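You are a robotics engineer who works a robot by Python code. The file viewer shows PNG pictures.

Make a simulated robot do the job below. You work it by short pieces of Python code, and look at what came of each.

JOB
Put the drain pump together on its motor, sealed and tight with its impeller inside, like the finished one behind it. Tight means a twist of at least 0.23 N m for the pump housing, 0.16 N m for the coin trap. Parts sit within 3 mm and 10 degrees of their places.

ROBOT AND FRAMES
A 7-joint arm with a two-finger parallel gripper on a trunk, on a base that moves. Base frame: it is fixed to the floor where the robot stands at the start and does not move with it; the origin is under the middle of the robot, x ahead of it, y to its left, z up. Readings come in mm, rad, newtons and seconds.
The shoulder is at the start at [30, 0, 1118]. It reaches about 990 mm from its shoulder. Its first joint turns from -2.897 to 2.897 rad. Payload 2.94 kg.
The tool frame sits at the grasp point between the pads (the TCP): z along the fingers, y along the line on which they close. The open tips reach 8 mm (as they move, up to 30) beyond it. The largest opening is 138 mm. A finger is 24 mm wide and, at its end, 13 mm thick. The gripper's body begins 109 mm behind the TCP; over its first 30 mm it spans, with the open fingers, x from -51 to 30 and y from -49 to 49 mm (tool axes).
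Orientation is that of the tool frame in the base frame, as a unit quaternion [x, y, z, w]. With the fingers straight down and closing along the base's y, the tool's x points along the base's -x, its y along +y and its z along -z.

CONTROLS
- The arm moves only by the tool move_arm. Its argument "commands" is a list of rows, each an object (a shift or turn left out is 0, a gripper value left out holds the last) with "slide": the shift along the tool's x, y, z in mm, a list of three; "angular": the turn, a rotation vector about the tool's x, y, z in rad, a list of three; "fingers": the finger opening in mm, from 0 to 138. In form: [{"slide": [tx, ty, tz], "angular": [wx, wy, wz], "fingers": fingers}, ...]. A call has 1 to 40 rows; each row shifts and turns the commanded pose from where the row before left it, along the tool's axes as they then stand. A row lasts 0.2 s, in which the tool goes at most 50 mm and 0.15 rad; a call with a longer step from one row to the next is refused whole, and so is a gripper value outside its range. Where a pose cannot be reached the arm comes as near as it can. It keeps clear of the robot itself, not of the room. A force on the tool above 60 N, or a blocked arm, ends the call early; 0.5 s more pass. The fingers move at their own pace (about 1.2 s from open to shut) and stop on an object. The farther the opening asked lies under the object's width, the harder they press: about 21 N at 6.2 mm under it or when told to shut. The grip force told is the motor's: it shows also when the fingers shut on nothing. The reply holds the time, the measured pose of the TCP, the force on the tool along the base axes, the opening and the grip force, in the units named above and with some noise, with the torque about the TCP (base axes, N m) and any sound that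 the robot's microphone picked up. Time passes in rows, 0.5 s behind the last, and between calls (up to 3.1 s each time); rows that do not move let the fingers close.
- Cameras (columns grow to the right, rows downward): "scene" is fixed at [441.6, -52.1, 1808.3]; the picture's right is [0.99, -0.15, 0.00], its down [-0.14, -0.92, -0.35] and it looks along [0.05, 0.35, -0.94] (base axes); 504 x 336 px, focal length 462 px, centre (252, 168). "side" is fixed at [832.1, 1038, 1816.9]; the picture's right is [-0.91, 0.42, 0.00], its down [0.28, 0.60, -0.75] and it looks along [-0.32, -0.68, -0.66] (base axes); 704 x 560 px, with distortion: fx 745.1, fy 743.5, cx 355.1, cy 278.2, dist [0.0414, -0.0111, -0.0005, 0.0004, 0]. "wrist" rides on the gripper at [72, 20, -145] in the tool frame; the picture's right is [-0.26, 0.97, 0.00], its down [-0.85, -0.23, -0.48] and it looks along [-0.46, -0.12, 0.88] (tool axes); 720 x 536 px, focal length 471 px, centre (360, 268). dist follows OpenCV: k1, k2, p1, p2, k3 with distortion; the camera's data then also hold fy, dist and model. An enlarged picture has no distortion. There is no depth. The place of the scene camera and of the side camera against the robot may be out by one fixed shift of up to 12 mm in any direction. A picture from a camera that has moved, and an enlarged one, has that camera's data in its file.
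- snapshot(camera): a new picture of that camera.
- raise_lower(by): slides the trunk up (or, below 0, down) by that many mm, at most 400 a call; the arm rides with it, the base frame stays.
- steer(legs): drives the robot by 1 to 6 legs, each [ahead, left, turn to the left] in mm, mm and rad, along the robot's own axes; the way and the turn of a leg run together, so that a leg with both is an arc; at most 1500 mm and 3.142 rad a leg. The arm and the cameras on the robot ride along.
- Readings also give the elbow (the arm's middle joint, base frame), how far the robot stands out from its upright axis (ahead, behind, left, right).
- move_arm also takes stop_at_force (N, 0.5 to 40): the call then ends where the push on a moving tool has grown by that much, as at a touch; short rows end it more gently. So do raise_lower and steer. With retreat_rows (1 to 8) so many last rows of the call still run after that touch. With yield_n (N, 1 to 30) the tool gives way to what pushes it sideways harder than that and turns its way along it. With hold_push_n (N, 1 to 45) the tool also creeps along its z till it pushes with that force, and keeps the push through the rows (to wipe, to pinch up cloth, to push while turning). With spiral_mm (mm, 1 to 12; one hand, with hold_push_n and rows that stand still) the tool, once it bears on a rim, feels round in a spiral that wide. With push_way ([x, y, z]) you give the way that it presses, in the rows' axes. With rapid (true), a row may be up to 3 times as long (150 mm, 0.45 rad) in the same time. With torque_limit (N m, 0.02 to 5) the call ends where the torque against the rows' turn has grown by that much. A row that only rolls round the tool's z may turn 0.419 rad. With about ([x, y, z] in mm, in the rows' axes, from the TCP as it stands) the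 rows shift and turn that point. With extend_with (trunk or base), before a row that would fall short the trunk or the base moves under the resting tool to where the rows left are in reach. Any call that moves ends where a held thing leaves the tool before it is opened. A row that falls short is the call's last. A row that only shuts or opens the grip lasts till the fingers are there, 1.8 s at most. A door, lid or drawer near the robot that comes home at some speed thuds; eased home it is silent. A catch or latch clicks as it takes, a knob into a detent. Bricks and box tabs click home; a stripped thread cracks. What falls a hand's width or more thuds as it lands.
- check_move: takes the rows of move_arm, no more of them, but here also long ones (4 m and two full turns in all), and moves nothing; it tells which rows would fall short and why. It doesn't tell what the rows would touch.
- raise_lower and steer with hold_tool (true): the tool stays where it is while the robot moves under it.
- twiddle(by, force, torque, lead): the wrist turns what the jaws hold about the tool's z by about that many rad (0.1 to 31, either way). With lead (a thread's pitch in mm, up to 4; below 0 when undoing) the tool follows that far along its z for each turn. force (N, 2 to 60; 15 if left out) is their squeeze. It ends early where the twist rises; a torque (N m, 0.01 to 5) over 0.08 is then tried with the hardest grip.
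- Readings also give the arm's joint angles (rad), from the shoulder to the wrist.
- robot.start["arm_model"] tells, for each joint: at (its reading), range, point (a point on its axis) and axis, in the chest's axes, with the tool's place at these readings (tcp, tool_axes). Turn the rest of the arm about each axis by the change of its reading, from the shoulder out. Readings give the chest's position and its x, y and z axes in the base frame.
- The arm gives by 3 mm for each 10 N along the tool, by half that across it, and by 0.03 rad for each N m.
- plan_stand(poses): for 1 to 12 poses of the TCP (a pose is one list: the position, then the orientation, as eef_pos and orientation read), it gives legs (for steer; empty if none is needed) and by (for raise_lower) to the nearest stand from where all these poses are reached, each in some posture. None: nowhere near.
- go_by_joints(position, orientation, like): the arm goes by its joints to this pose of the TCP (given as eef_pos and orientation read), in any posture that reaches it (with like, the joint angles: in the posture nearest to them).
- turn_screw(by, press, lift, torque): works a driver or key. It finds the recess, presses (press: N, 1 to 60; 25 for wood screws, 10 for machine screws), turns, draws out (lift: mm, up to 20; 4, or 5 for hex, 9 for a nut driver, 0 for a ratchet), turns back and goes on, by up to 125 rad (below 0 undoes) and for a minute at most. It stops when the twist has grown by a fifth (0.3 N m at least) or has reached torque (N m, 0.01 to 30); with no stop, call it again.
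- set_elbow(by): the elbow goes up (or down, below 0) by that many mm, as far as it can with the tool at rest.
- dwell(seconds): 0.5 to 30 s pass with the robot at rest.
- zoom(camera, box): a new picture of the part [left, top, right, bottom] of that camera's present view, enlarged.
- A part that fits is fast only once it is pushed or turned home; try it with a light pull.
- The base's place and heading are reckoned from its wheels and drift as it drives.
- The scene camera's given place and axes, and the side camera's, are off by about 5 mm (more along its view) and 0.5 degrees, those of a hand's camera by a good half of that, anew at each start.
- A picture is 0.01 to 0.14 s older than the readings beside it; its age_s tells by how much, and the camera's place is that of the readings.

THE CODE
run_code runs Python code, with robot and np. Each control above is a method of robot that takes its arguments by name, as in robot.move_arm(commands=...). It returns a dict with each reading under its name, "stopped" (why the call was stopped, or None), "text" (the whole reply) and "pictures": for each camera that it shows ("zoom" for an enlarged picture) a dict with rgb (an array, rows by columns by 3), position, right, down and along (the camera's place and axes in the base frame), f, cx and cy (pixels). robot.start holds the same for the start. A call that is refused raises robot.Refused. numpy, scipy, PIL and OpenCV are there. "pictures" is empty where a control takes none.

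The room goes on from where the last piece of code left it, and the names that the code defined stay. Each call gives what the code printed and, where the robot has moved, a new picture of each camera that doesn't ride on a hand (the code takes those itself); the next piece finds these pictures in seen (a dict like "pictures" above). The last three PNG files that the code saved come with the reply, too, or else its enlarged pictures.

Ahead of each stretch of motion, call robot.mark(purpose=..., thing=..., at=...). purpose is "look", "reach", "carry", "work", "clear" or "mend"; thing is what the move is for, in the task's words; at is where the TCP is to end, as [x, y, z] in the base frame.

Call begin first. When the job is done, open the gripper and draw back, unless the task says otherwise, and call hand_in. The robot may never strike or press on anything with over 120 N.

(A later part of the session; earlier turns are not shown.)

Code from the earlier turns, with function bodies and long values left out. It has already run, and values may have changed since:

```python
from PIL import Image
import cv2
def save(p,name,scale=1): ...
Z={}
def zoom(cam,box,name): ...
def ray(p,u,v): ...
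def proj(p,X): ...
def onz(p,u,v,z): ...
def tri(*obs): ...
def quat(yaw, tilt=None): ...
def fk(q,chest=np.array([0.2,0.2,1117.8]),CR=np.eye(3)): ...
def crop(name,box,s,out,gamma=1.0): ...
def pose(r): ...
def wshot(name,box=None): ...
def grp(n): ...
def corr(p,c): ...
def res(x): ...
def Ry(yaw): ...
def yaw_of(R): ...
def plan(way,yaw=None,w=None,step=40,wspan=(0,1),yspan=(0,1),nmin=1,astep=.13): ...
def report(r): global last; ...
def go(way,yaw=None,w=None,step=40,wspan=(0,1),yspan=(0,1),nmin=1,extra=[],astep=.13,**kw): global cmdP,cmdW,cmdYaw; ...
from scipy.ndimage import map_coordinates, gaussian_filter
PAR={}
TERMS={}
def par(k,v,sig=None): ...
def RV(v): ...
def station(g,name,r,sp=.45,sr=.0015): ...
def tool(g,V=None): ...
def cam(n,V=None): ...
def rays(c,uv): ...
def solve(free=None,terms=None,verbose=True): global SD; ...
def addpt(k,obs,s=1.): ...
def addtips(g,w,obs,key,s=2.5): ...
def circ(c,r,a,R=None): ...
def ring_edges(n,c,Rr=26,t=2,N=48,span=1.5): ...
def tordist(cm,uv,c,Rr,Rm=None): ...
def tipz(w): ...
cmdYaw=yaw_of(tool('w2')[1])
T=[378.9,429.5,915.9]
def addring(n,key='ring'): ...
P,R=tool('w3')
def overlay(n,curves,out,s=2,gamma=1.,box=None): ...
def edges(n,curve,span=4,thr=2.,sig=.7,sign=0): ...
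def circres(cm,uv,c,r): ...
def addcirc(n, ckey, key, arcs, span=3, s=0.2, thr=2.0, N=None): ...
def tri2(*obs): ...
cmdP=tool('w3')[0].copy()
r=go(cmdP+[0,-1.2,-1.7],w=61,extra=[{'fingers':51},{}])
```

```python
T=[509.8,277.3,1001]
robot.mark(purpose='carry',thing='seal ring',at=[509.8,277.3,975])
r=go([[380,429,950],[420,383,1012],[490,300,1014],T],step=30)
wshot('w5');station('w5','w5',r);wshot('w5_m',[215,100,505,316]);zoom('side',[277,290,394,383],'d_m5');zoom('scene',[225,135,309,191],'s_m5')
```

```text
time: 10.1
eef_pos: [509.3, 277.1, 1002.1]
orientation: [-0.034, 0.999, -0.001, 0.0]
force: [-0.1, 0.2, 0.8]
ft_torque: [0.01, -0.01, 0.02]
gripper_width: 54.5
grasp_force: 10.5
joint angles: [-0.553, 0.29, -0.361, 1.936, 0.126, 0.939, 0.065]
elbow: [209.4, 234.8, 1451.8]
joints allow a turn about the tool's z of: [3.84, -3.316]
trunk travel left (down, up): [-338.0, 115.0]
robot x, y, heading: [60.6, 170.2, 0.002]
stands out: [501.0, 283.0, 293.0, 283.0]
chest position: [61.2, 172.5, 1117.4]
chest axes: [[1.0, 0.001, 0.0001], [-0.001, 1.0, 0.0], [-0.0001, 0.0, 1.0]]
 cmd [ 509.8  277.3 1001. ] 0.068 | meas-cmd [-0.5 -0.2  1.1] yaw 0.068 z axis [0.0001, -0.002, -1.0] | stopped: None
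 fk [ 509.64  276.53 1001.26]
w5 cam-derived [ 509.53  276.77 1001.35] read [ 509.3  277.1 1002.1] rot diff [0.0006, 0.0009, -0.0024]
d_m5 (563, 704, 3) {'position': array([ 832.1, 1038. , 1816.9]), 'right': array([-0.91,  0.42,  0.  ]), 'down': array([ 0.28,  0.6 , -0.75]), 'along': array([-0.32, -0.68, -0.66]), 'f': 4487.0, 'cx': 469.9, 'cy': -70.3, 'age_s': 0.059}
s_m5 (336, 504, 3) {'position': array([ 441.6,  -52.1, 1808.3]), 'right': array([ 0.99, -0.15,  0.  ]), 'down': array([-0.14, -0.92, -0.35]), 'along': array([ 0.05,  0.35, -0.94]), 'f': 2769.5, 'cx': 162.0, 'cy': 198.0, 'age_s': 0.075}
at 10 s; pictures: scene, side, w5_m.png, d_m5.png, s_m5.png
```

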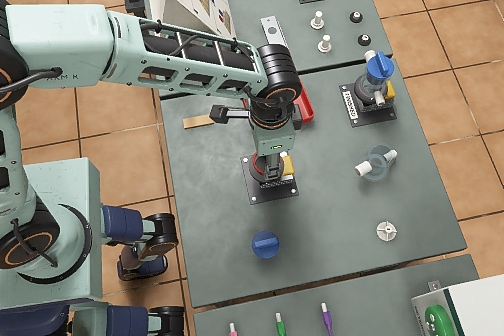

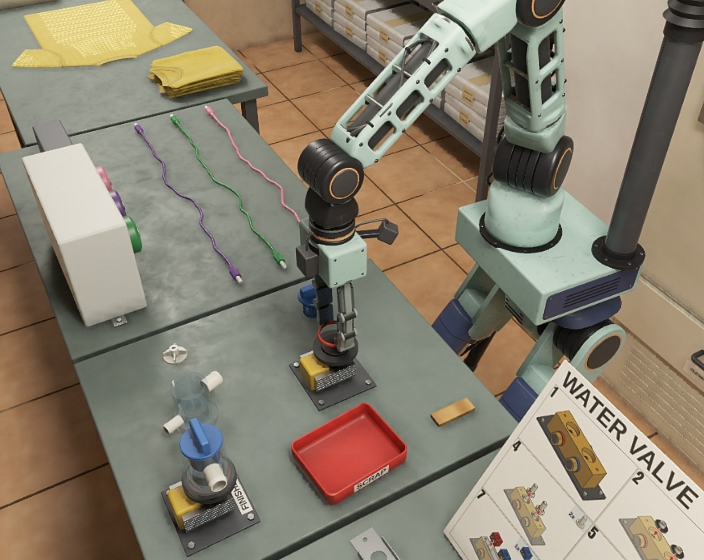

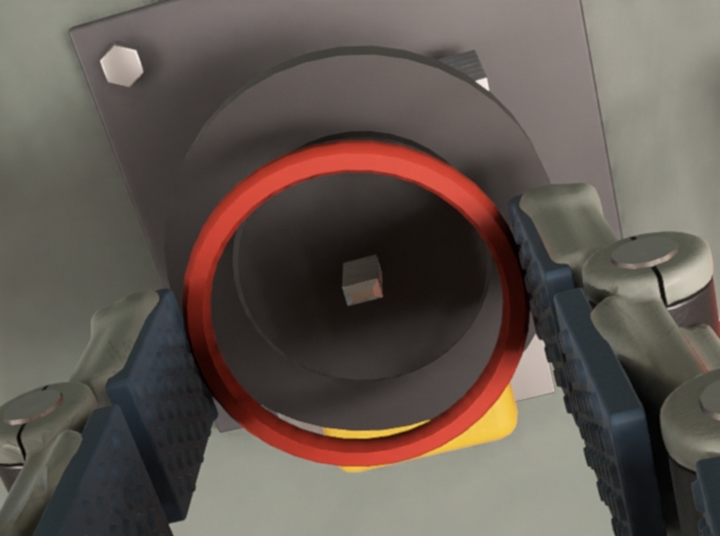

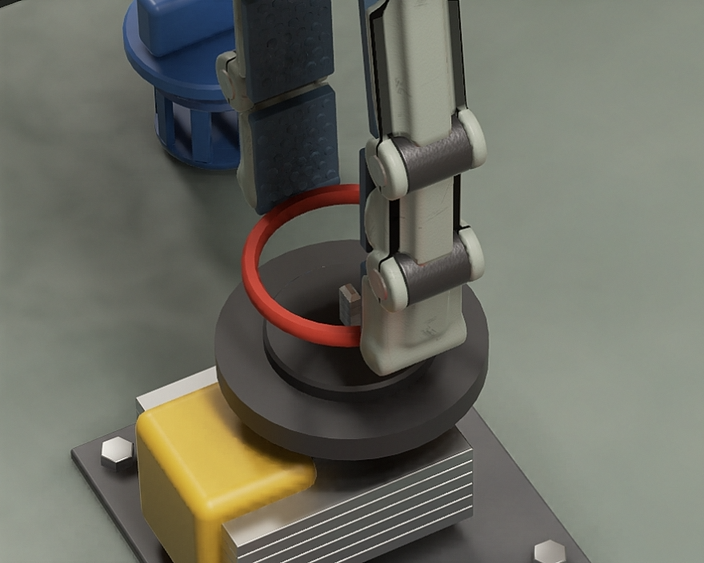

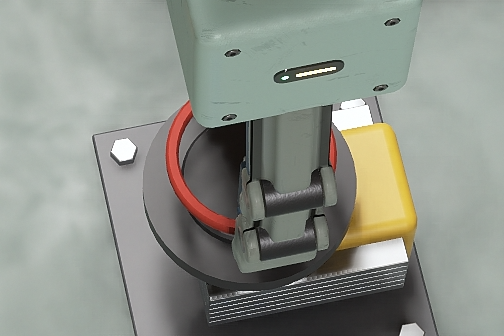

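```python
par('M',[509.8,277.25,944.9]);par('fl',[0,36],[.001,3]);par('bossb',[0,23.3],[.001,3]);par('bosst',[5,23.3]);par('flb',[-8,36])
TERMS['boss=']=lambda V:np.array([V['bossb'][1]-V['bosst'][1],V['fl'][1]-V['flb'][1]])/.02
addpt('b--',[('w5_m',122,66),('s_m5',416,336)][:1])
for it in range(2):
    addcirc('d_motor','M','fl',[(-55,55),(100,260)]);addcirc('s_motor','M','fl',[(-40,40),(100,260)])
    for n in('w_motor','w1_motor'): addcirc(n,'M','fl',[(-50,50),(110,260)])
    addcirc('w5_m','M','fl',[(-40,25),(160,180)])
    for n in('d_motor','w_motor','w1_motor'):
        addcirc(n,'M','bossb',[(-45,45)]);addcirc(n,'M','bosst',[(-45,45)])
    addcirc('d_motor','M','flb',[(-50,50)])
    solve(verbose=False)
for k in ['he','st_w5','M','fl','flb','bossb','bosst','shaft']: print(k,PAR[k].round(4).tolist(),SD[k])
P,R=tool('w5');par('ring5',P+R@[0,0,28]);par('ring5t',[0,0],.2)
for it in range(2):
    for n in['w5_m','d_m5','s_m5']:
        E=ring_edges(n,PAR['ring5'],*PAR['ringR'])
        TERMS['ring5@'+n]=lambda V,n=n,E=E:(tordist(cam(n,V),E,V['ring5'],V['ringR'][0],RV([*V['ring5t'],0]))-V['ringR'][1])/.3
    solve(['ring5','ring5t'],['ring5@'+n for n in['w5_m','d_m5','s_m5']])
print(PAR['ring5'],np.degrees(PAR['ring5t']),'in tool',R.T@(PAR['ring5']-P),P)
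a=np.linspace(0,2*np.pi,90)
overlay('w5_m',[circ(PAR['M'],PAR['fl'][1],a),circ(PAR['M']+[0,0,PAR['bosst'][0]],PAR['bosst'][1],a),circ(PAR['ring5'],26,a,RV([*PAR['ring5t'],0]))],'c1.png',gamma=.6)
wshot('w5_sh',[300,168,420,257]);crop('w5_sh',(290,190,440,340),6,'c2.png',.5)
```

```text
he [0.2166, 0.6179, -1.1817, 0.0002, 0.0033, 0.003] [0.26 0.27 0.5  0.   0.   0.  ]
st_w5 [0.0354, -0.177, -0.0571, -0.0001, 0.0002, -0.0001] [0.33 0.34 0.34 0.   0.   0.  ]
M [509.7953, 277.6394, 946.2807] [0.36 0.35 0.57]
fl [-0.0, 36.0197] [0.   0.06]
flb [-8.0244, 36.0195] [0.1  0.06]
bossb [0.0, 23.1242] [0.   0.06]
bosst [3.8389, 23.1257] [0.07 0.06]
shaft [509.7661, 277.597, 963.8126] [0.41 0.38 0.62]
cost 35.985867226366025 {'ring5@w5_m': 0.7, 'ring5@d_m5': 0.8, 'ring5@s_m5': 0.6}
cost 47.50751406906039 {'ring5@w5_m': 0.7, 'ring5@d_m5': 1.1, 'ring5@s_m5': 0.6}
[509.43 276.76 972.74] [ 0.15 -0.41] in tool [-0.    0.05 28.93] [ 509.45  276.76 1001.67]
at 10 s; pictures: c1.png, w5_sh.png, c2.png
```

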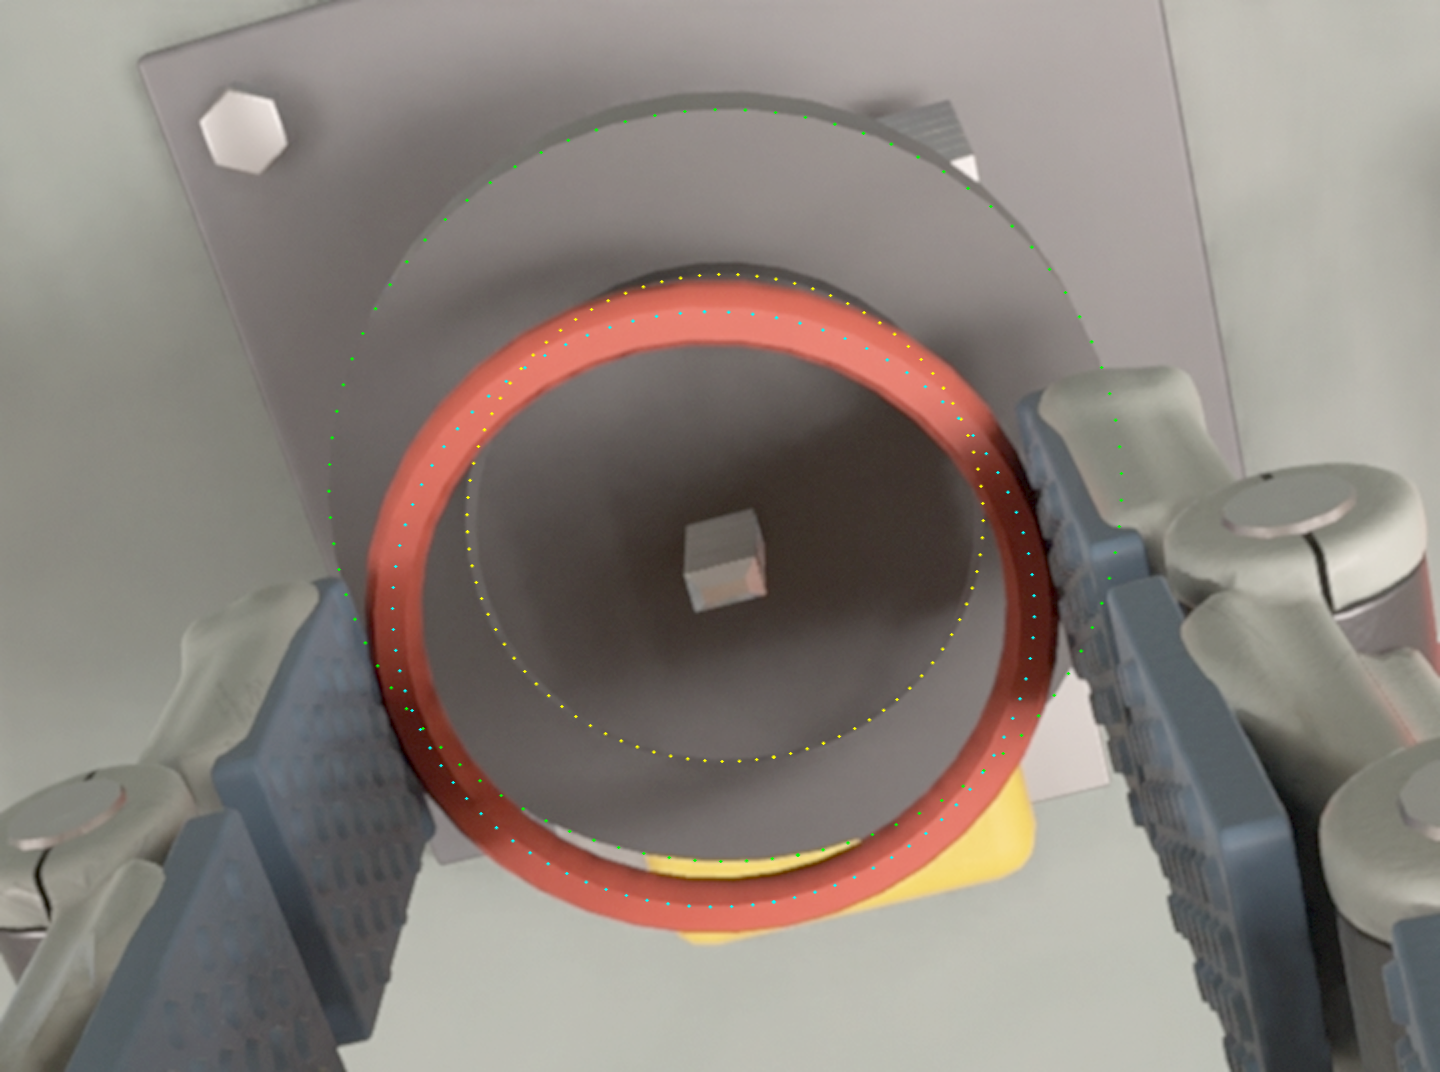

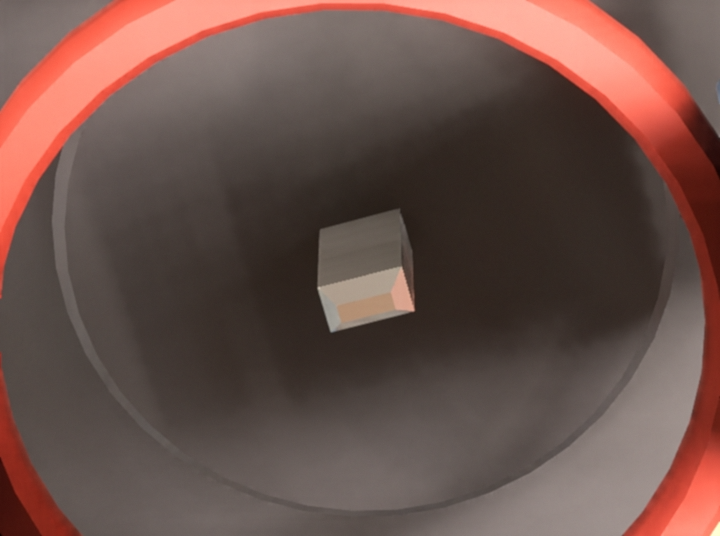

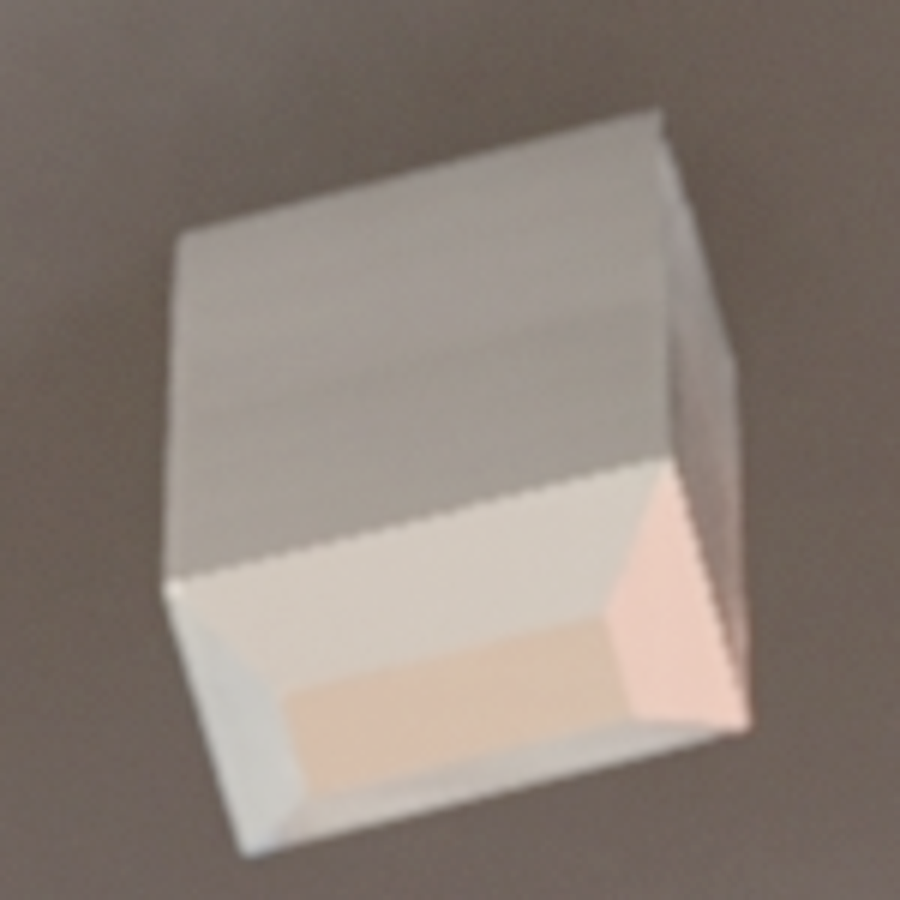

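```python
cm=cam('w5_sh')
sc=[onz(cm,290+u/6,190+v/6,962.5) for u,v in [(163,588),(671,456),(752,730),(243,860)]];print(np.array(sc),np.mean(sc,0))
e=sc[1]-sc[0]+sc[2]-sc[3];shaft_dir=np.arctan2(e[1],e[0]);print('shaft',np.degrees(shaft_dir),np.linalg.norm(e)/2,np.linalg.norm(sc[3]-sc[0]+sc[2]-sc[1])/2)
cmdP=tool('w5')[0].copy()
r=go([[509.8,277.6,988],[509.8,277.6,976.3]],step=5,stop_at_force=3)
wshot('w6_m',[215,100,505,316]);station('w6','w6_m',r);zoom('side',[277,290,394,383],'d_m6')
```

```text
[[508.41 274.42 962.5 ]
 [507.97 280.57 962.5 ]
 [511.53 280.84 962.5 ]
 [511.96 274.64 962.5 ]] [509.97 277.62 962.5 ]
shaft 94.01789757655645 6.189819049413014 3.5652007336021243
time: 12.0
eef_pos: [509.7, 276.7, 982.9]
orientation: [-0.034, 0.999, -0.001, -0.001]
force: [0.4, 0.7, -0.2]
ft_torque: [0.01, -0.01, 0.01]
gripper_width: 54.5
grasp_force: 10.7
joint angles: [-0.543, 0.321, -0.351, 1.957, 0.14, 0.887, 0.052]
elbow: [219.9, 237.2, 1448.2]
joints allow a turn about the tool's z of: [3.665, -3.316]
trunk travel left (down, up): [-338.0, 115.0]
robot x, y, heading: [60.6, 170.2, 0.002]
stands out: [501.0, 283.0, 293.0, 283.0]
chest position: [61.3, 172.5, 1117.4]
chest axes: [[1.0, 0.001, 0.0], [-0.001, 1.0, 0.0], [0.0, 0.0, 1.0]]
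stopped in row 7: the force on the tool changed by as much as was asked; the commanded pose now lies on the row's line, as far along as the tool got
 cmd [509.7 276.7 982.9] 0.068 | meas-cmd [0. 0. 0.] yaw 0.068 z axis [-0.0019, -0.0021, -1.0] | stopped: stopped in row 7: the force on the tool changed by as much as was asked; the commanded pose now lies on the row's line, as far along as the tool got
 fk [510.6  276.77 981.85]
w6 cam-derived [510.1  276.69 980.9 ] read [509.7 276.7 982.9] rot diff [0.0025, -0.0019, -0.0002]
d_m6 (563, 704, 3) {'position': array([ 832.1, 1038. , 1816.9]), 'right': array([-0.91,  0.42,  0.  ]), 'down': array([ 0.28,  0.6 , -0.75]), 'along': array([-0.32, -0.68, -0.66]), 'f': 4487.0, 'cx': 469.9, 'cy': -70.3, 'age_s': 0.057}
at 12 s; pictures: scene, side, w6_m.png, d_m6.png
```

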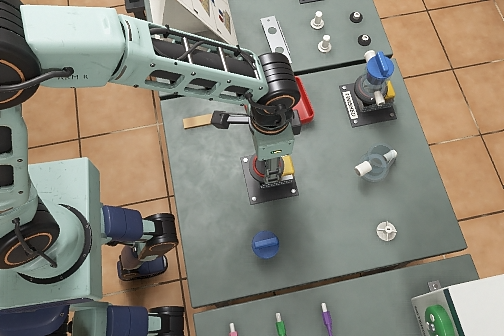

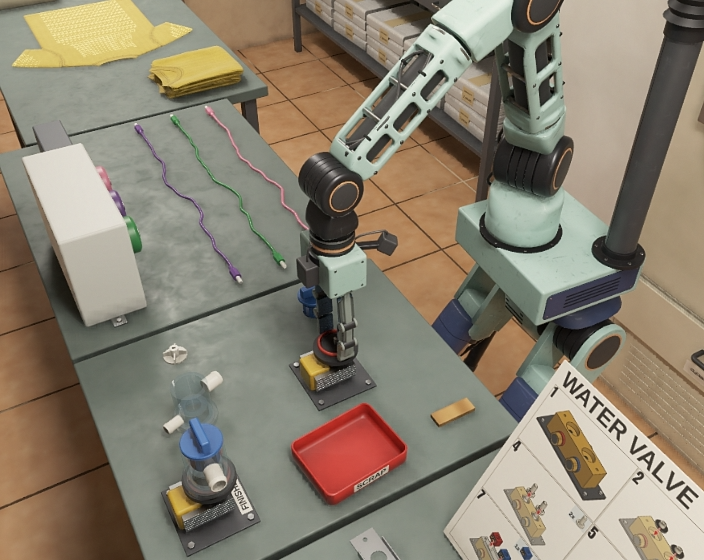

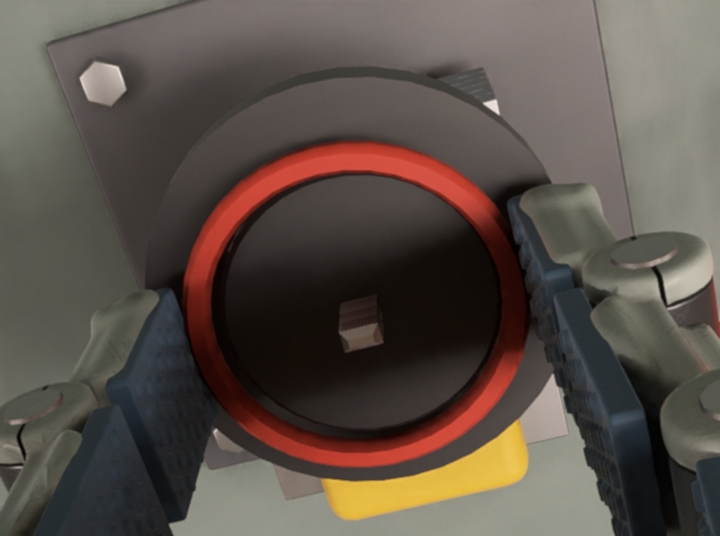

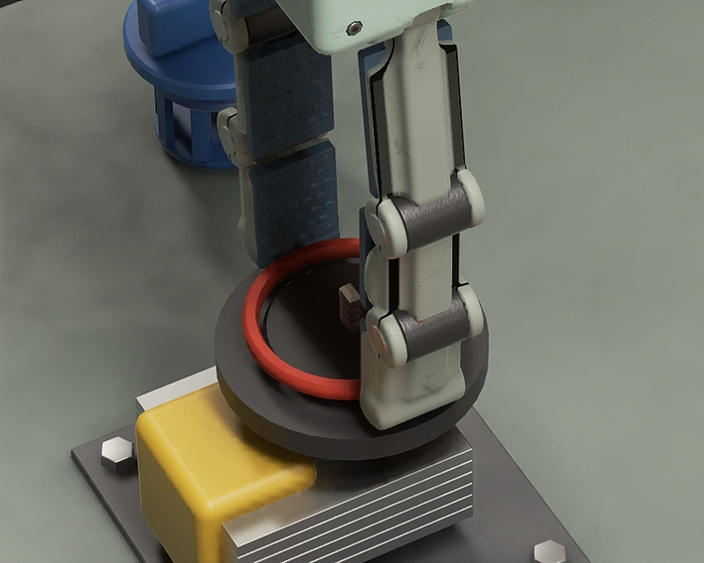

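```python
def locate(g,n,arcs=[(-40,25),(160,200)],extra=[]):
    for sp in(8,3):
        addcirc(n,'M','fl',arcs,span=sp);solve(['st_'+g],['fl@'+n]+extra,verbose=False)
    P,R=tool(g);print(g,P,'yaw',yaw_of(R),'z',R[:,2].round(4).tolist());return P,R
addpt('b--',[('w6_m',103,83.5)]);addpt('shaft',[('w6_m',362.5,342.5)],2)
P,R=locate('w6','w6_m',extra=['b--@w6_m','shaft@w6_m'])
def fitring(key,names,c0):
    par(key,c0);par(key+'t',[0,0],.2)
    for it in range(2):
        for n in names:
            E=ring_edges(n,PAR[key],*PAR['ringR'])
            TERMS[key+'@'+n]=lambda V,n=n,E=E:(tordist(cam(n,V),E,V[key],V['ringR'][0],RV([*V[key+'t'],0]))-V['ringR'][1])/.3
        solve([key,key+'t'],[key+'@'+n for n in names],verbose=False)
    for n in names: TERMS.pop(key+'@'+n)
    c=PAR.pop(key);t=PAR.pop(key+'t');print('ring',c,'tilt',np.degrees(t),'from flange centre',c-PAR['M']);return c
for k in [k for k in TERMS if k.startswith('ring5')]: TERMS.pop(k)
PAR.pop('ring5');PAR.pop('ring5t')
c=fitring('rg',['w6_m','d_m6'],P+R@[0,0,28.9]);print(R.T@(c-P))
```

```text
w6 [509.99 276.73 981.78] yaw 0.06787425424119452 z [-0.0009, -0.0007, -1.0]
ring [509.97 276.69 952.84] tilt [ 0.68 -0.49] from flange centre [ 0.18 -0.95  6.56]
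[-0.01 -0.01 28.94]
at 12 s; pictures: none, as the robot has not moved
```

```python
cmdP=tool('w6')[0].copy()
def rows_base(ds,yaw=None):
    R=Ry(cmdYaw);return [{'slide':(R.T@np.array(d,float)).tolist()} for d in ds]
def raw(ds,extra=[],**kw):
    global cmdP
    r=robot.move_arm(commands=rows_base(ds)+extra,**kw);cmdP=cmdP+np.sum(ds,0)
    if r['stopped'] or 'hold_push_n' in kw: cmdP=pose(r)[0]
    report(r);return r
r=raw([[-.15,1.1,0],[0,0,-1],[0,0,-1.5],[0,0,-1.5],[0,0,-1.5]],stop_at_force=4)
wshot('w7_m',[215,100,505,316]);station('w7','w7_m',r);zoom('side',[277,290,394,383],'d_m7')
```

```text
time: 13.3
eef_pos: [509.1, 277.9, 978.1]
orientation: [-0.034, 0.999, -0.001, -0.001]
force: [-1.0, 0.4, 2.8]
ft_torque: [-0.08, 0.02, -0.01]
gripper_width: 54.5
grasp_force: 10.8
joint angles: [-0.543, 0.328, -0.349, 1.962, 0.141, 0.876, 0.054]
elbow: [221.9, 238.9, 1449.6]
joints allow a turn about the tool's z of: [3.665, -3.316]
trunk travel left (down, up): [-338.0, 115.0]
robot x, y, heading: [60.6, 170.2, 0.002]
stands out: [501.0, 283.0, 293.0, 283.0]
chest position: [61.1, 172.4, 1117.5]
chest axes: [[1.0, 0.0011, 0.0002], [-0.0011, 1.0, 0.0], [-0.0002, 0.0, 1.0]]
 cmd [509.84 277.83 976.28] 0.068 | meas-cmd [-0.74  0.07  1.82] yaw 0.068 z axis [-0.0019, -0.0021, -1.0] | stopped: None
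 fk [510.04 277.01 977.62]
w7 cam-derived [508.95 276.56 978.2 ] read [509.1 277.9 978.1] rot diff [0.0008, -0.0018, -0.0011]
d_m7 (563, 704, 3) {'position': array([ 832.1, 1038. , 1816.9]), 'right': array([-0.91,  0.42,  0.  ]), 'down': array([ 0.28,  0.6 , -0.75]), 'along': array([-0.32, -0.68, -0.66]), 'f': 4487.0, 'cx': 469.9, 'cy': -70.3, 'age_s': 0.07}
at 13 s; pictures: scene, side, w7_m.png, d_m7.png
```

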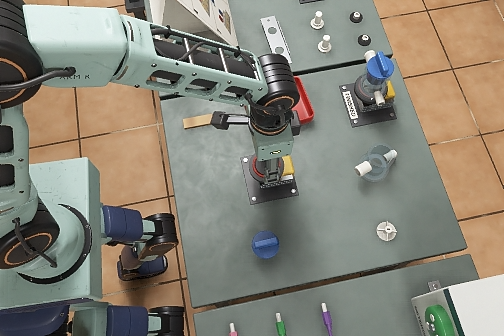

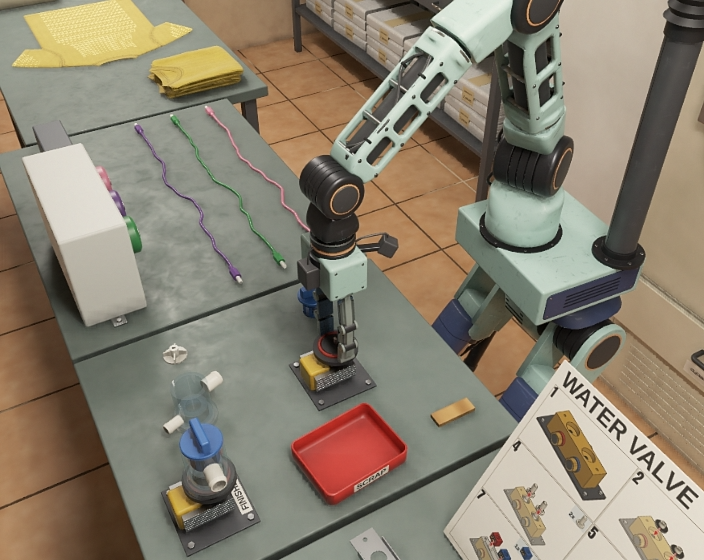

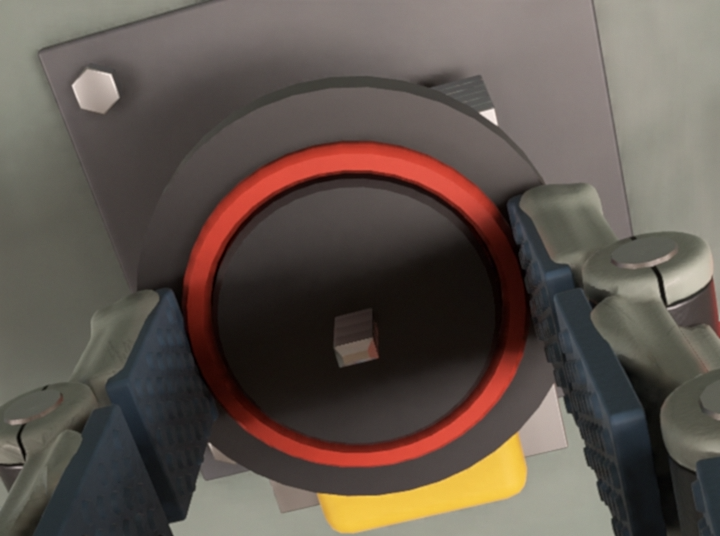

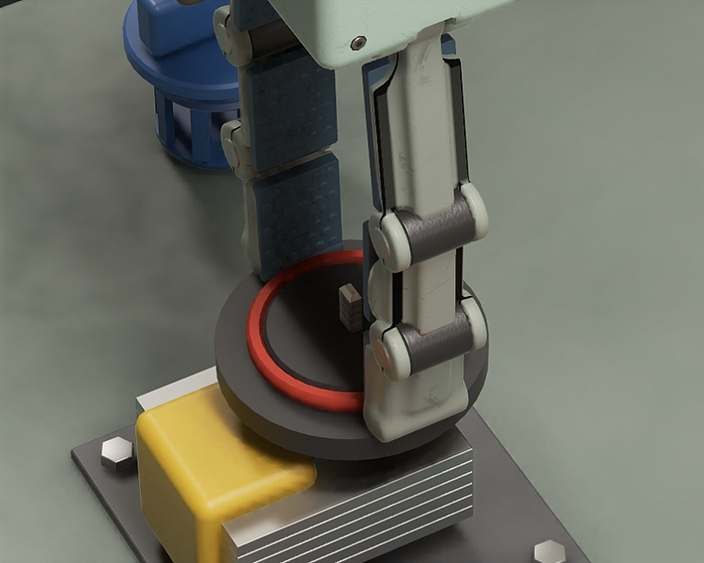

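```python
addpt('b--',[('w7_m',95.5,91)]);addpt('shaft',[('w7_m',356.5,357.5)],2)
P,R=locate('w7','w7_m',extra=['b--@w7_m','shaft@w7_m']);fitring('rg',['w7_m','d_m7'],P+R@[0,0,28.9])
robot.mark(purpose='work',thing='seal ring',at=[509.8,277.6,977])
r=raw([[.2,0,-1],[0,0,-1],[0,0,0],[0,0,0]])
wshot('w8_m',[215,100,505,316]);station('w8','w8_m',r);zoom('side',[277,290,394,383],'d_m8')
P,R=locate('w8','w8_m');c=fitring('rg',['w8_m','d_m8'],P+R@[0,0,28.9])
```

```text
w7 [509.48 277.63 977.81] yaw 0.06747883583067896 z [-0.0008, -0.0013, -1.0]
ring [509.6  277.63 949.48] tilt [-0.42 -0.69] from flange centre [-0.19 -0.01  3.2 ]
time: 14.2
eef_pos: [509.0, 278.0, 978.0]
orientation: [-0.034, 0.999, -0.002, 0.0]
force: [-1.0, 0.1, 8.2]
mean force: [-0.9, 0.03, 6.77]
ft_torque: [-0.09, 0.05, -0.02]
gripper_width: 54.5
grasp_force: 10.0
joint angles: [-0.545, 0.33, -0.349, 1.962, 0.141, 0.874, 0.054]
elbow: [221.9, 238.9, 1449.6]
joints allow a turn about the tool's z of: [3.665, -3.316]
trunk travel left (down, up): [-338.0, 115.0]
robot x, y, heading: [60.6, 170.2, 0.002]
stands out: [501.0, 283.0, 293.0, 283.0]
chest position: [60.8, 172.4, 1117.5]
chest axes: [[1.0, 0.001, 0.0006], [-0.001, 1.0, 0.0001], [-0.0006, -0.0001, 1.0]]
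 cmd [510.04 277.83 974.28] 0.068 | meas-cmd [-1.04  0.17  3.72] yaw 0.068 z axis [0.0001, -0.004, -1.0] | stopped: None
 fk [509.9  277.74 976.99]
w8 cam-derived [508.93 276.66 978.01] read [509. 278. 978.] rot diff [0.0019, -0.001, -0.0009]
d_m8 (563, 704, 3) {'position': array([ 832.1, 1038. , 1816.9]), 'right': array([-0.91,  0.42,  0.  ]), 'down': array([ 0.28,  0.6 , -0.75]), 'along': array([-0.32, -0.68, -0.66]), 'f': 4487.0, 'cx': 469.9, 'cy': -70.3, 'age_s': 0.081}
w8 [509.44 277.67 977.72] yaw 0.06757868730731051 z [0.0005, -0.0028, -1.0]
ring [509.62 277.69 949.58] tilt [-0.45 -0.37] from flange centre [-0.18  0.05  3.3 ]
at 14 s; pictures: scene, side, w8_m.png, d_m8.png
```

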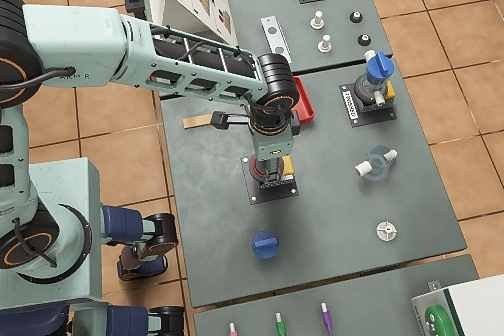

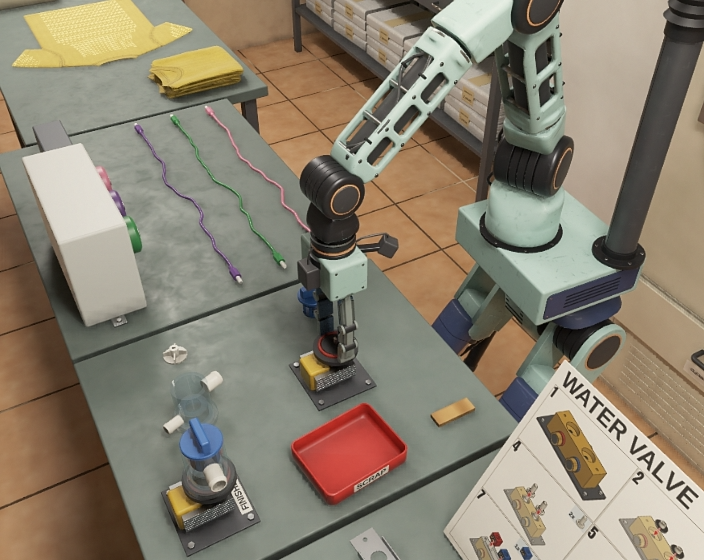

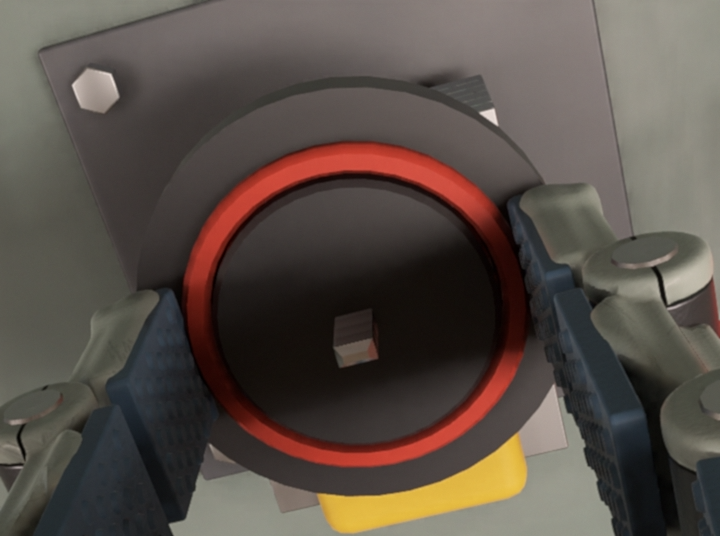

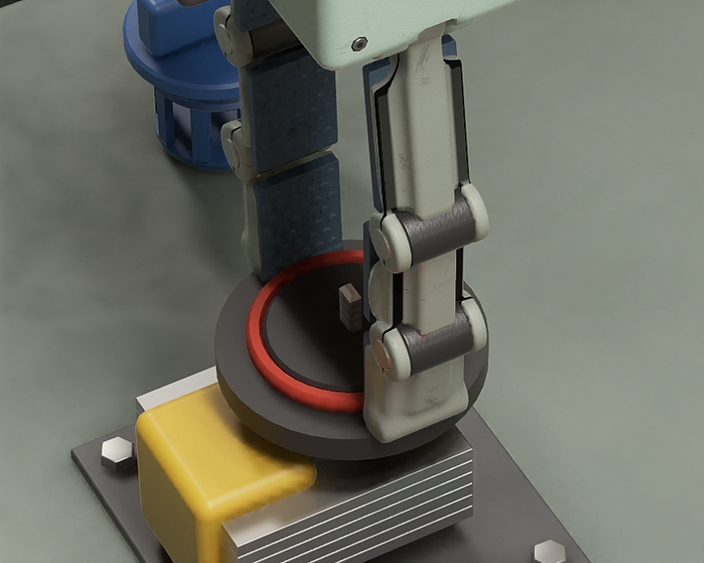

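```python
print(PAR['imp'],PAR['htop'],PAR['inlet'],PAR['trap'])
zt=PAR['imp'][2];cm=cam('d_imp')
f=lambda u,v,z:onz(cm,240+u/5,175+v/5,z)
sl=np.array([f(u,v,zt) for u,v in [(352,246),(469,234),(471,286),(349,298)]]);print(sl)
e=sl[0]-sl[1]+sl[3]-sl[2];print('slot',np.degrees(np.arctan2(e[1],e[0])),np.linalg.norm(e)/2,np.linalg.norm(sl[0]-sl[3]+sl[1]-sl[2])/2)
print('hub d',np.linalg.norm(f(279,285,zt)-f(544,252,zt)))
for dz in(8,10,12):
    v=np.array([f(u,v,zt-dz) for u,v in [(88,420),(783,338),(440,133),(433,631)]]);e=v[0]-v[1];e2=v[3]-v[2]
    print(dz,v.mean(0),np.degrees(np.arctan2(e[1],e[0])),np.degrees(np.arctan2(e2[1],e2[0])),np.linalg.norm(e))
for dz in(5,6,7): print(dz,np.linalg.norm((f(428,434,zt-dz)-PAR['imp'])[:2]))
for dz in(16,18,20,22): print(dz,np.linalg.norm((f(440,735,zt-dz)-PAR['imp'])[:2]),np.linalg.norm((f(440,775,zt-dz)-PAR['imp'])[:2]),np.linalg.norm((f(570,224,zt-dz)-PAR['imp'])[:2]))
```

```text
[736.87 124.28 898.39] [742.67 264.89 953.09] [693.54 243.59 928.95] [484.54 124.21 940.57]
[[739.25 121.59 898.39]
 [733.17 123.46 898.39]
 [734.12 127.37 898.39]
 [740.42 125.38 898.39]]
slot -17.31734610313139 6.485942621567788 3.9889068253099986
hub d 14.370338752533398
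8 [736.86 125.51 890.39] -15.943683115874117 74.3838369072 37.839101422579176
10 [736.66 123.53 888.39] -15.943683115874315 74.3838369071999 37.92183105120482
12 [736.45 121.56 886.39] -15.943683115874018 74.38383690720008 38.00456067983036
5 8.239949486372886
6 7.259289390858294
7 6.28110119078218
16 20.483236469174873 23.47219466238317 18.551524783582405
18 18.59764468690023 21.590658929699337 20.330931306417657
20 16.72166233792764 19.716798564345787 22.14916186336261
22 14.858929523440576 17.85303055769408 23.99739323729446
at 14 s; pictures: none, as the robot has not moved
```

```python
robot.mark(purpose='clear',thing='seal ring',at=[510,277.7,1003])
cmdP=np.array([509.8,277.7,975.5])
r=robot.move_arm(commands=[{'slide':[0,0,-1.5],'fingers':62},{'fingers':64},{'slide':[0,0,-8]},{'slide':[0,0,-18]}])
cmdP=cmdP+[0,0,27.5];cmdW=64;report(r)
wshot('w9_m',[215,100,505,316]);station('w9','w9_m',r)
P,R=locate('w9','w9_m');c=fitring('rg',['w9_m'],PAR['M']+[0,0,2.3])
if np.linalg.norm(c-PAR['M']-[0,0,2.3])<2:
    T=[736.9,124.3,940]
    robot.mark(purpose='reach',thing='impeller',at=[736.9,124.3,922])
    way=[[560,240,1018],[690,150,1000],T]
    print(robot.check_move(commands=plan(way,yaw=.51)[0])['text'])
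    r=go(way,yaw=.51,w=28,wspan=(.15,.8))
    wshot('w10');station('w10','w10',r);wshot('w10_i',[300,160,420,249]);zoom('side',[120,300,237,393],'d_i10');zoom('side',[277,290,394,383],'d_m10')
```

```text
time: 15.4
eef_pos: [510.1, 275.9, 1003.3]
orientation: [-0.034, 0.999, -0.001, 0.001]
force: [-0.2, 0.0, 0.3]
ft_torque: [0.01, -0.02, 0.0]
gripper_width: 63.4
grasp_force: 0.0
joint angles: [-0.55, 0.288, -0.354, 1.936, 0.119, 0.939, 0.072]
elbow: [208.6, 234.7, 1455.1]
joints allow a turn about the tool's z of: [3.84, -3.316]
trunk travel left (down, up): [-338.0, 115.0]
robot x, y, heading: [60.6, 170.2, 0.002]
stands out: [501.0, 283.0, 293.0, 283.0]
chest position: [61.0, 172.4, 1117.4]
chest axes: [[1.0, 0.0011, 0.0003], [-0.0011, 1.0, 0.0001], [-0.0003, -0.0001, 1.0]]
 cmd [ 509.8  277.7 1003. ] 0.068 | meas-cmd [ 0.3 -1.8  0.3] yaw 0.068 z axis [0.0021, -0.0019, -1.0] | stopped: None
 fk [ 509.35  276.84 1001.92]
w9 cam-derived [ 509.63  277.81 1002.91] read [ 510.1  275.9 1003.3] rot diff [-0.0009, 0.0011, -0.0002]
w9 [ 509.55  277.18 1002.74] yaw 0.06793087827594815 z [0.0012, -0.0021, -1.0]
ring [509.54 277.66 950.06] tilt [-0.46 -0.03] from flange centre [-0.26  0.02  3.78]
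every row is in reach
time: 18.0
eef_pos: [736.0, 122.2, 939.6]
orientation: [-0.252, 0.968, -0.001, -0.001]
force: [-0.2, -0.2, 0.1]
ft_torque: [0.01, -0.04, 0.01]
gripper_width: 29.4
grasp_force: 0.1
joint angles: [-0.035, 0.941, -0.234, 1.011, 0.201, 1.213, -0.684]
elbow: [398.6, 177.1, 1306.8]
joints allow a turn about the tool's z of: [4.014, -2.618]
trunk travel left (down, up): [-338.0, 115.0]
robot x, y, heading: [60.6, 170.2, 0.002]
stands out: [728.0, 283.0, 293.0, 283.0]
chest position: [61.1, 172.5, 1117.4]
chest axes: [[1.0, 0.001, 0.0002], [-0.001, 1.0, 0.0], [-0.0002, 0.0, 1.0]]
 cmd [736.9 124.3 940. ] 0.51 | meas-cmd [-0.9 -2.1 -0.4] yaw 0.509 z axis [-0.0014, -0.0024, -1.0] | stopped: None
 fk [736.11 123.14 938.19]
w10 cam-derived [736.33 123.1  939.45] read [736.  122.2 939.6] rot diff [0.0023, -0.0008, -0.0016]
d_i10 (563, 704, 3) {'position': array([ 832.1, 1038. , 1816.9]), 'right': array([-0.91,  0.42,  0.  ]), 'down': array([ 0.28,  0.6 , -0.75]), 'along': array([-0.32, -0.68, -0.66]), 'f': 4507.1, 'cx': 1417.3, 'cy': -131.9, 'age_s': 0.087}
d_m10 (563, 704, 3) {'position': array([ 832.1, 1038. , 1816.9]), 'right': array([-0.91,  0.42,  0.  ]), 'down': array([ 0.28,  0.6 , -0.75]), 'along': array([-0.32, -0.68, -0.66]), 'f': 4487.0, 'cx': 469.9, 'cy': -70.3, 'age_s': 0.087}
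at 18 s; pictures: scene, side, w10_i.png, d_i10.png, d_m10.png
```

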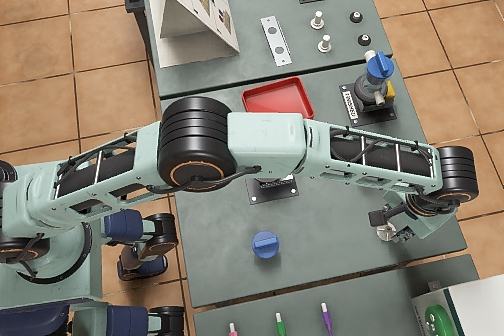

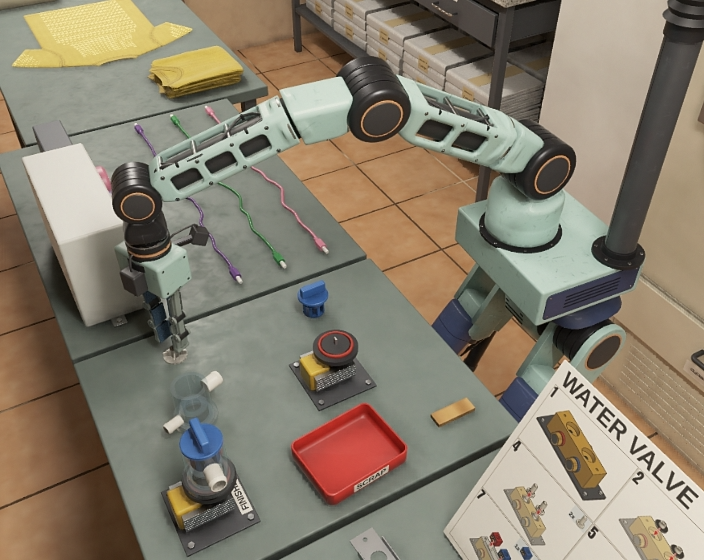

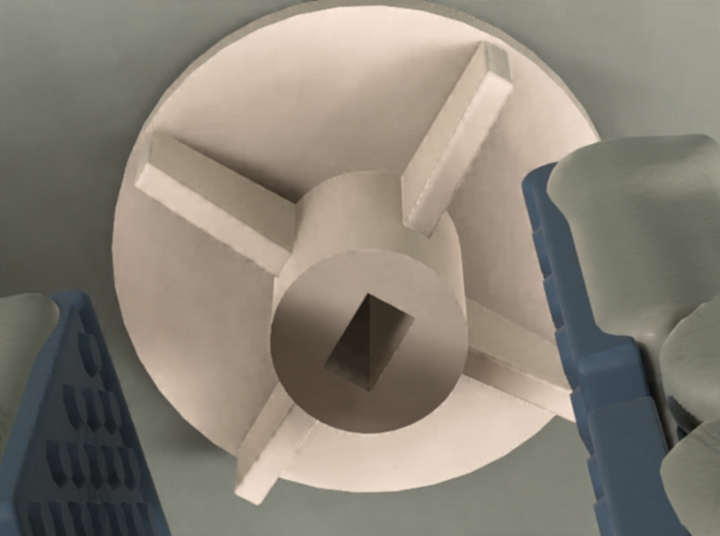

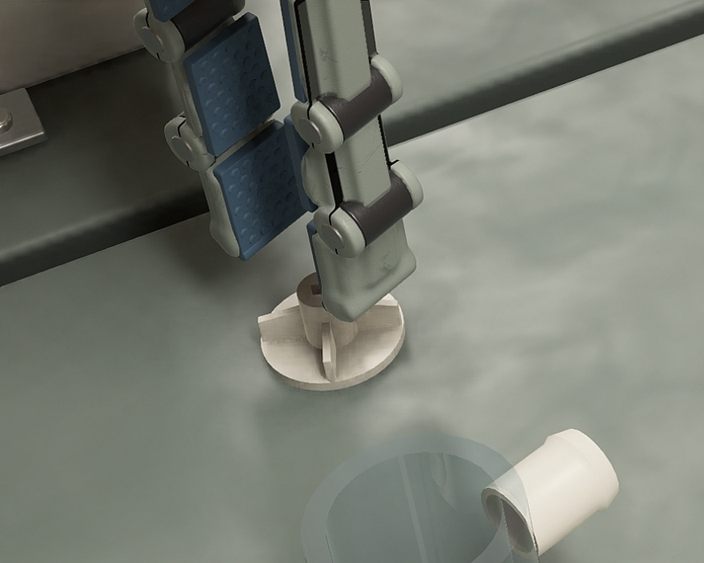

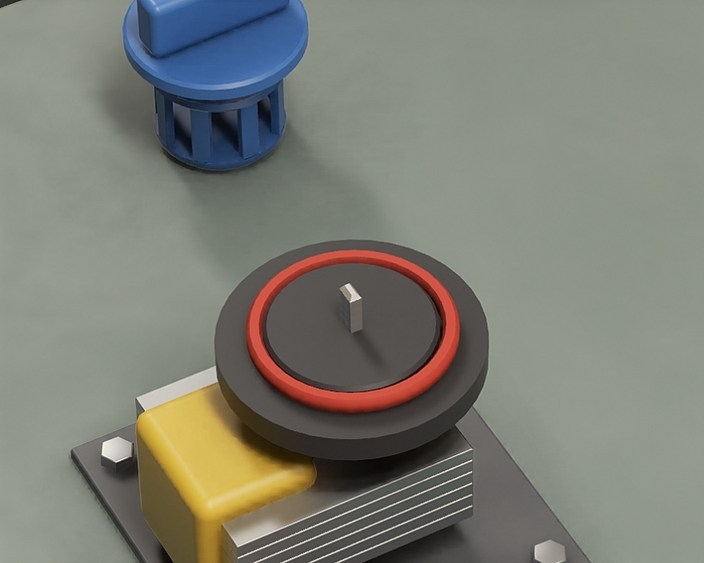

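```python
c=fitring('rg',['w9_m','d_m10'],PAR['M']+[0,0,2.3])
addpt('imp',[('w10_i',369.5,342),('d_imp',240+411/5,175+267/5)],1.5)
par('hub',[0,7.1],[.001,2]);par('disc',[-17.5,19],[3,3])
solve(verbose=False)
for it in range(2):
    addcirc('w10_i','imp','hub',[(-180,171)],span=6-3*it,s=.1);addcirc('d_imp','imp','hub',[(-70,70),(130,160)],s=.15);addcirc('w1_far','imp','hub',[(-50,50),(120,240)],s=.15)
    addcirc('w10_i','imp','disc',[(-125,-85),(155,195)],span=8-5*it,s=.1);addcirc('d_imp','imp','disc',[(-70,-10),(15,70),(110,150),(210,240)],s=.15)
    addcirc('s_imp','imp','disc',[(130,260)],s=.2)
    solve(verbose=False)
for k in ['he','st_w10','imp','hub','disc','M','htop']: print(k,PAR[k].round(4).tolist(),SD[k])
P,R=tool('w10');print(P,'imp in tool',R.T@(PAR['imp']-P))
cm=cam('w10_i');zt=PAR['imp'][2]
sl=np.array([onz(cm,u,v,zt) for u,v in [(369,293),(415,319.5),(370,392),(324,366)]])
e=sl[3]-sl[0]+sl[2]-sl[1];print('slot',np.degrees(np.arctan2(e[1],e[0])),np.linalg.norm(e)/2,np.linalg.norm(sl[0]-sl[1]+sl[3]-sl[2])/2)
v=np.array([onz(cm,u,v,zt-9) for u,v in [(502,78),(247,499)]]);e=v[1]-v[0];print(np.degrees(np.arctan2(e[1],e[0])),v.mean(0))
a=np.linspace(0,2*np.pi,90)
overlay('w10_i',[circ(PAR['imp'],PAR['hub'][1],a),circ(PAR['imp']+[0,0,PAR['disc'][0]],PAR['disc'][1],a),np.array([P+R@[12,sy*14.8,z] for sy in(1,-1) for z in(28,30,32)])],'c1.png')
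```

```text
ring [509.56 277.72 949.8 ] tilt [-0.82 -0.04] from flange centre [-0.23  0.08  3.52]
he [0.1029, 0.5079, -1.2997, -0.0004, 0.0042, 0.003] [0.24 0.25 0.48 0.   0.   0.  ]
st_w10 [-0.0789, -0.0042, 0.7268, 0.0007, 0.0004, 0.0] [0.34 0.34 0.5  0.   0.   0.  ]
imp [736.8458, 124.0899, 898.0186] [0.38 0.33 0.61]
hub [0.0, 7.0937] [0.   0.02]
disc [-16.9621, 19.5715] [0.07 0.04]
M [509.6815, 277.4418, 946.1501] [0.2  0.18 0.51]
htop [742.6989, 264.7649, 952.9466] [0.4  0.41 0.7 ]
[736.09 122.65 940.25] imp in tool [-1.43  0.88 42.23]
slot -16.118351085445028 6.432498364921371 3.8573608343130186
-15.800506048714327 [736.77 124.14 889.02]
at 18 s; pictures: c1.png
```

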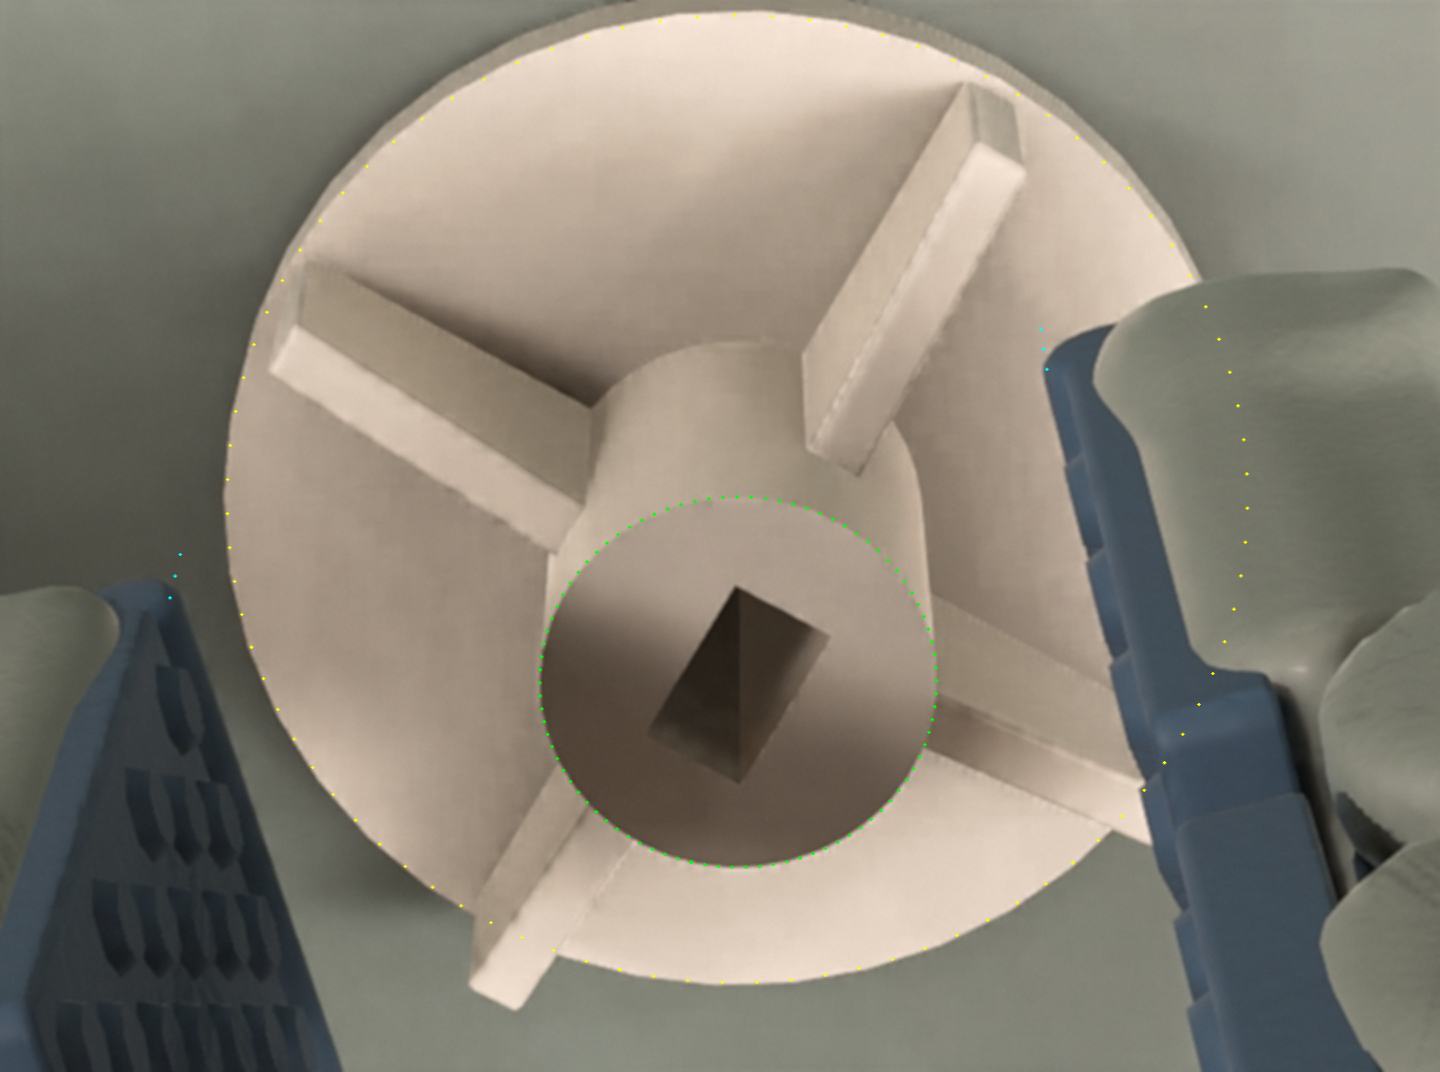

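```python
print('block',tri2(('w2_ring',339,468),('d_ring',161,315),('w3_ring',332,489),('w1_ring',358,464)),tri2(('w2_ring',471,436),('d_ring',228,399),('w3_ring',486,453),('w1_ring',483,425)),PAR['ring'],PAR['ringR'])
crop('d_m10',(235,235,475,425),5,'c1.png',.6)
crop('d_r4',(235,235,475,425),5,'c2.png',.6)
crop('w9_m',(190,90,530,410),3,'c3.png',.6)
```

```text
block (array([413.6 , 419.95, 885.28]), array([0.2 , 0.18, 0.13, 0.06])) (array([412.02, 443.48, 885.29]), array([0.12, 0.16, 0.04, 0.06])) [379.06 429.44 888.85] [25.87  2.33]
at 18 s; pictures: c1.png, c2.png, c3.png
```

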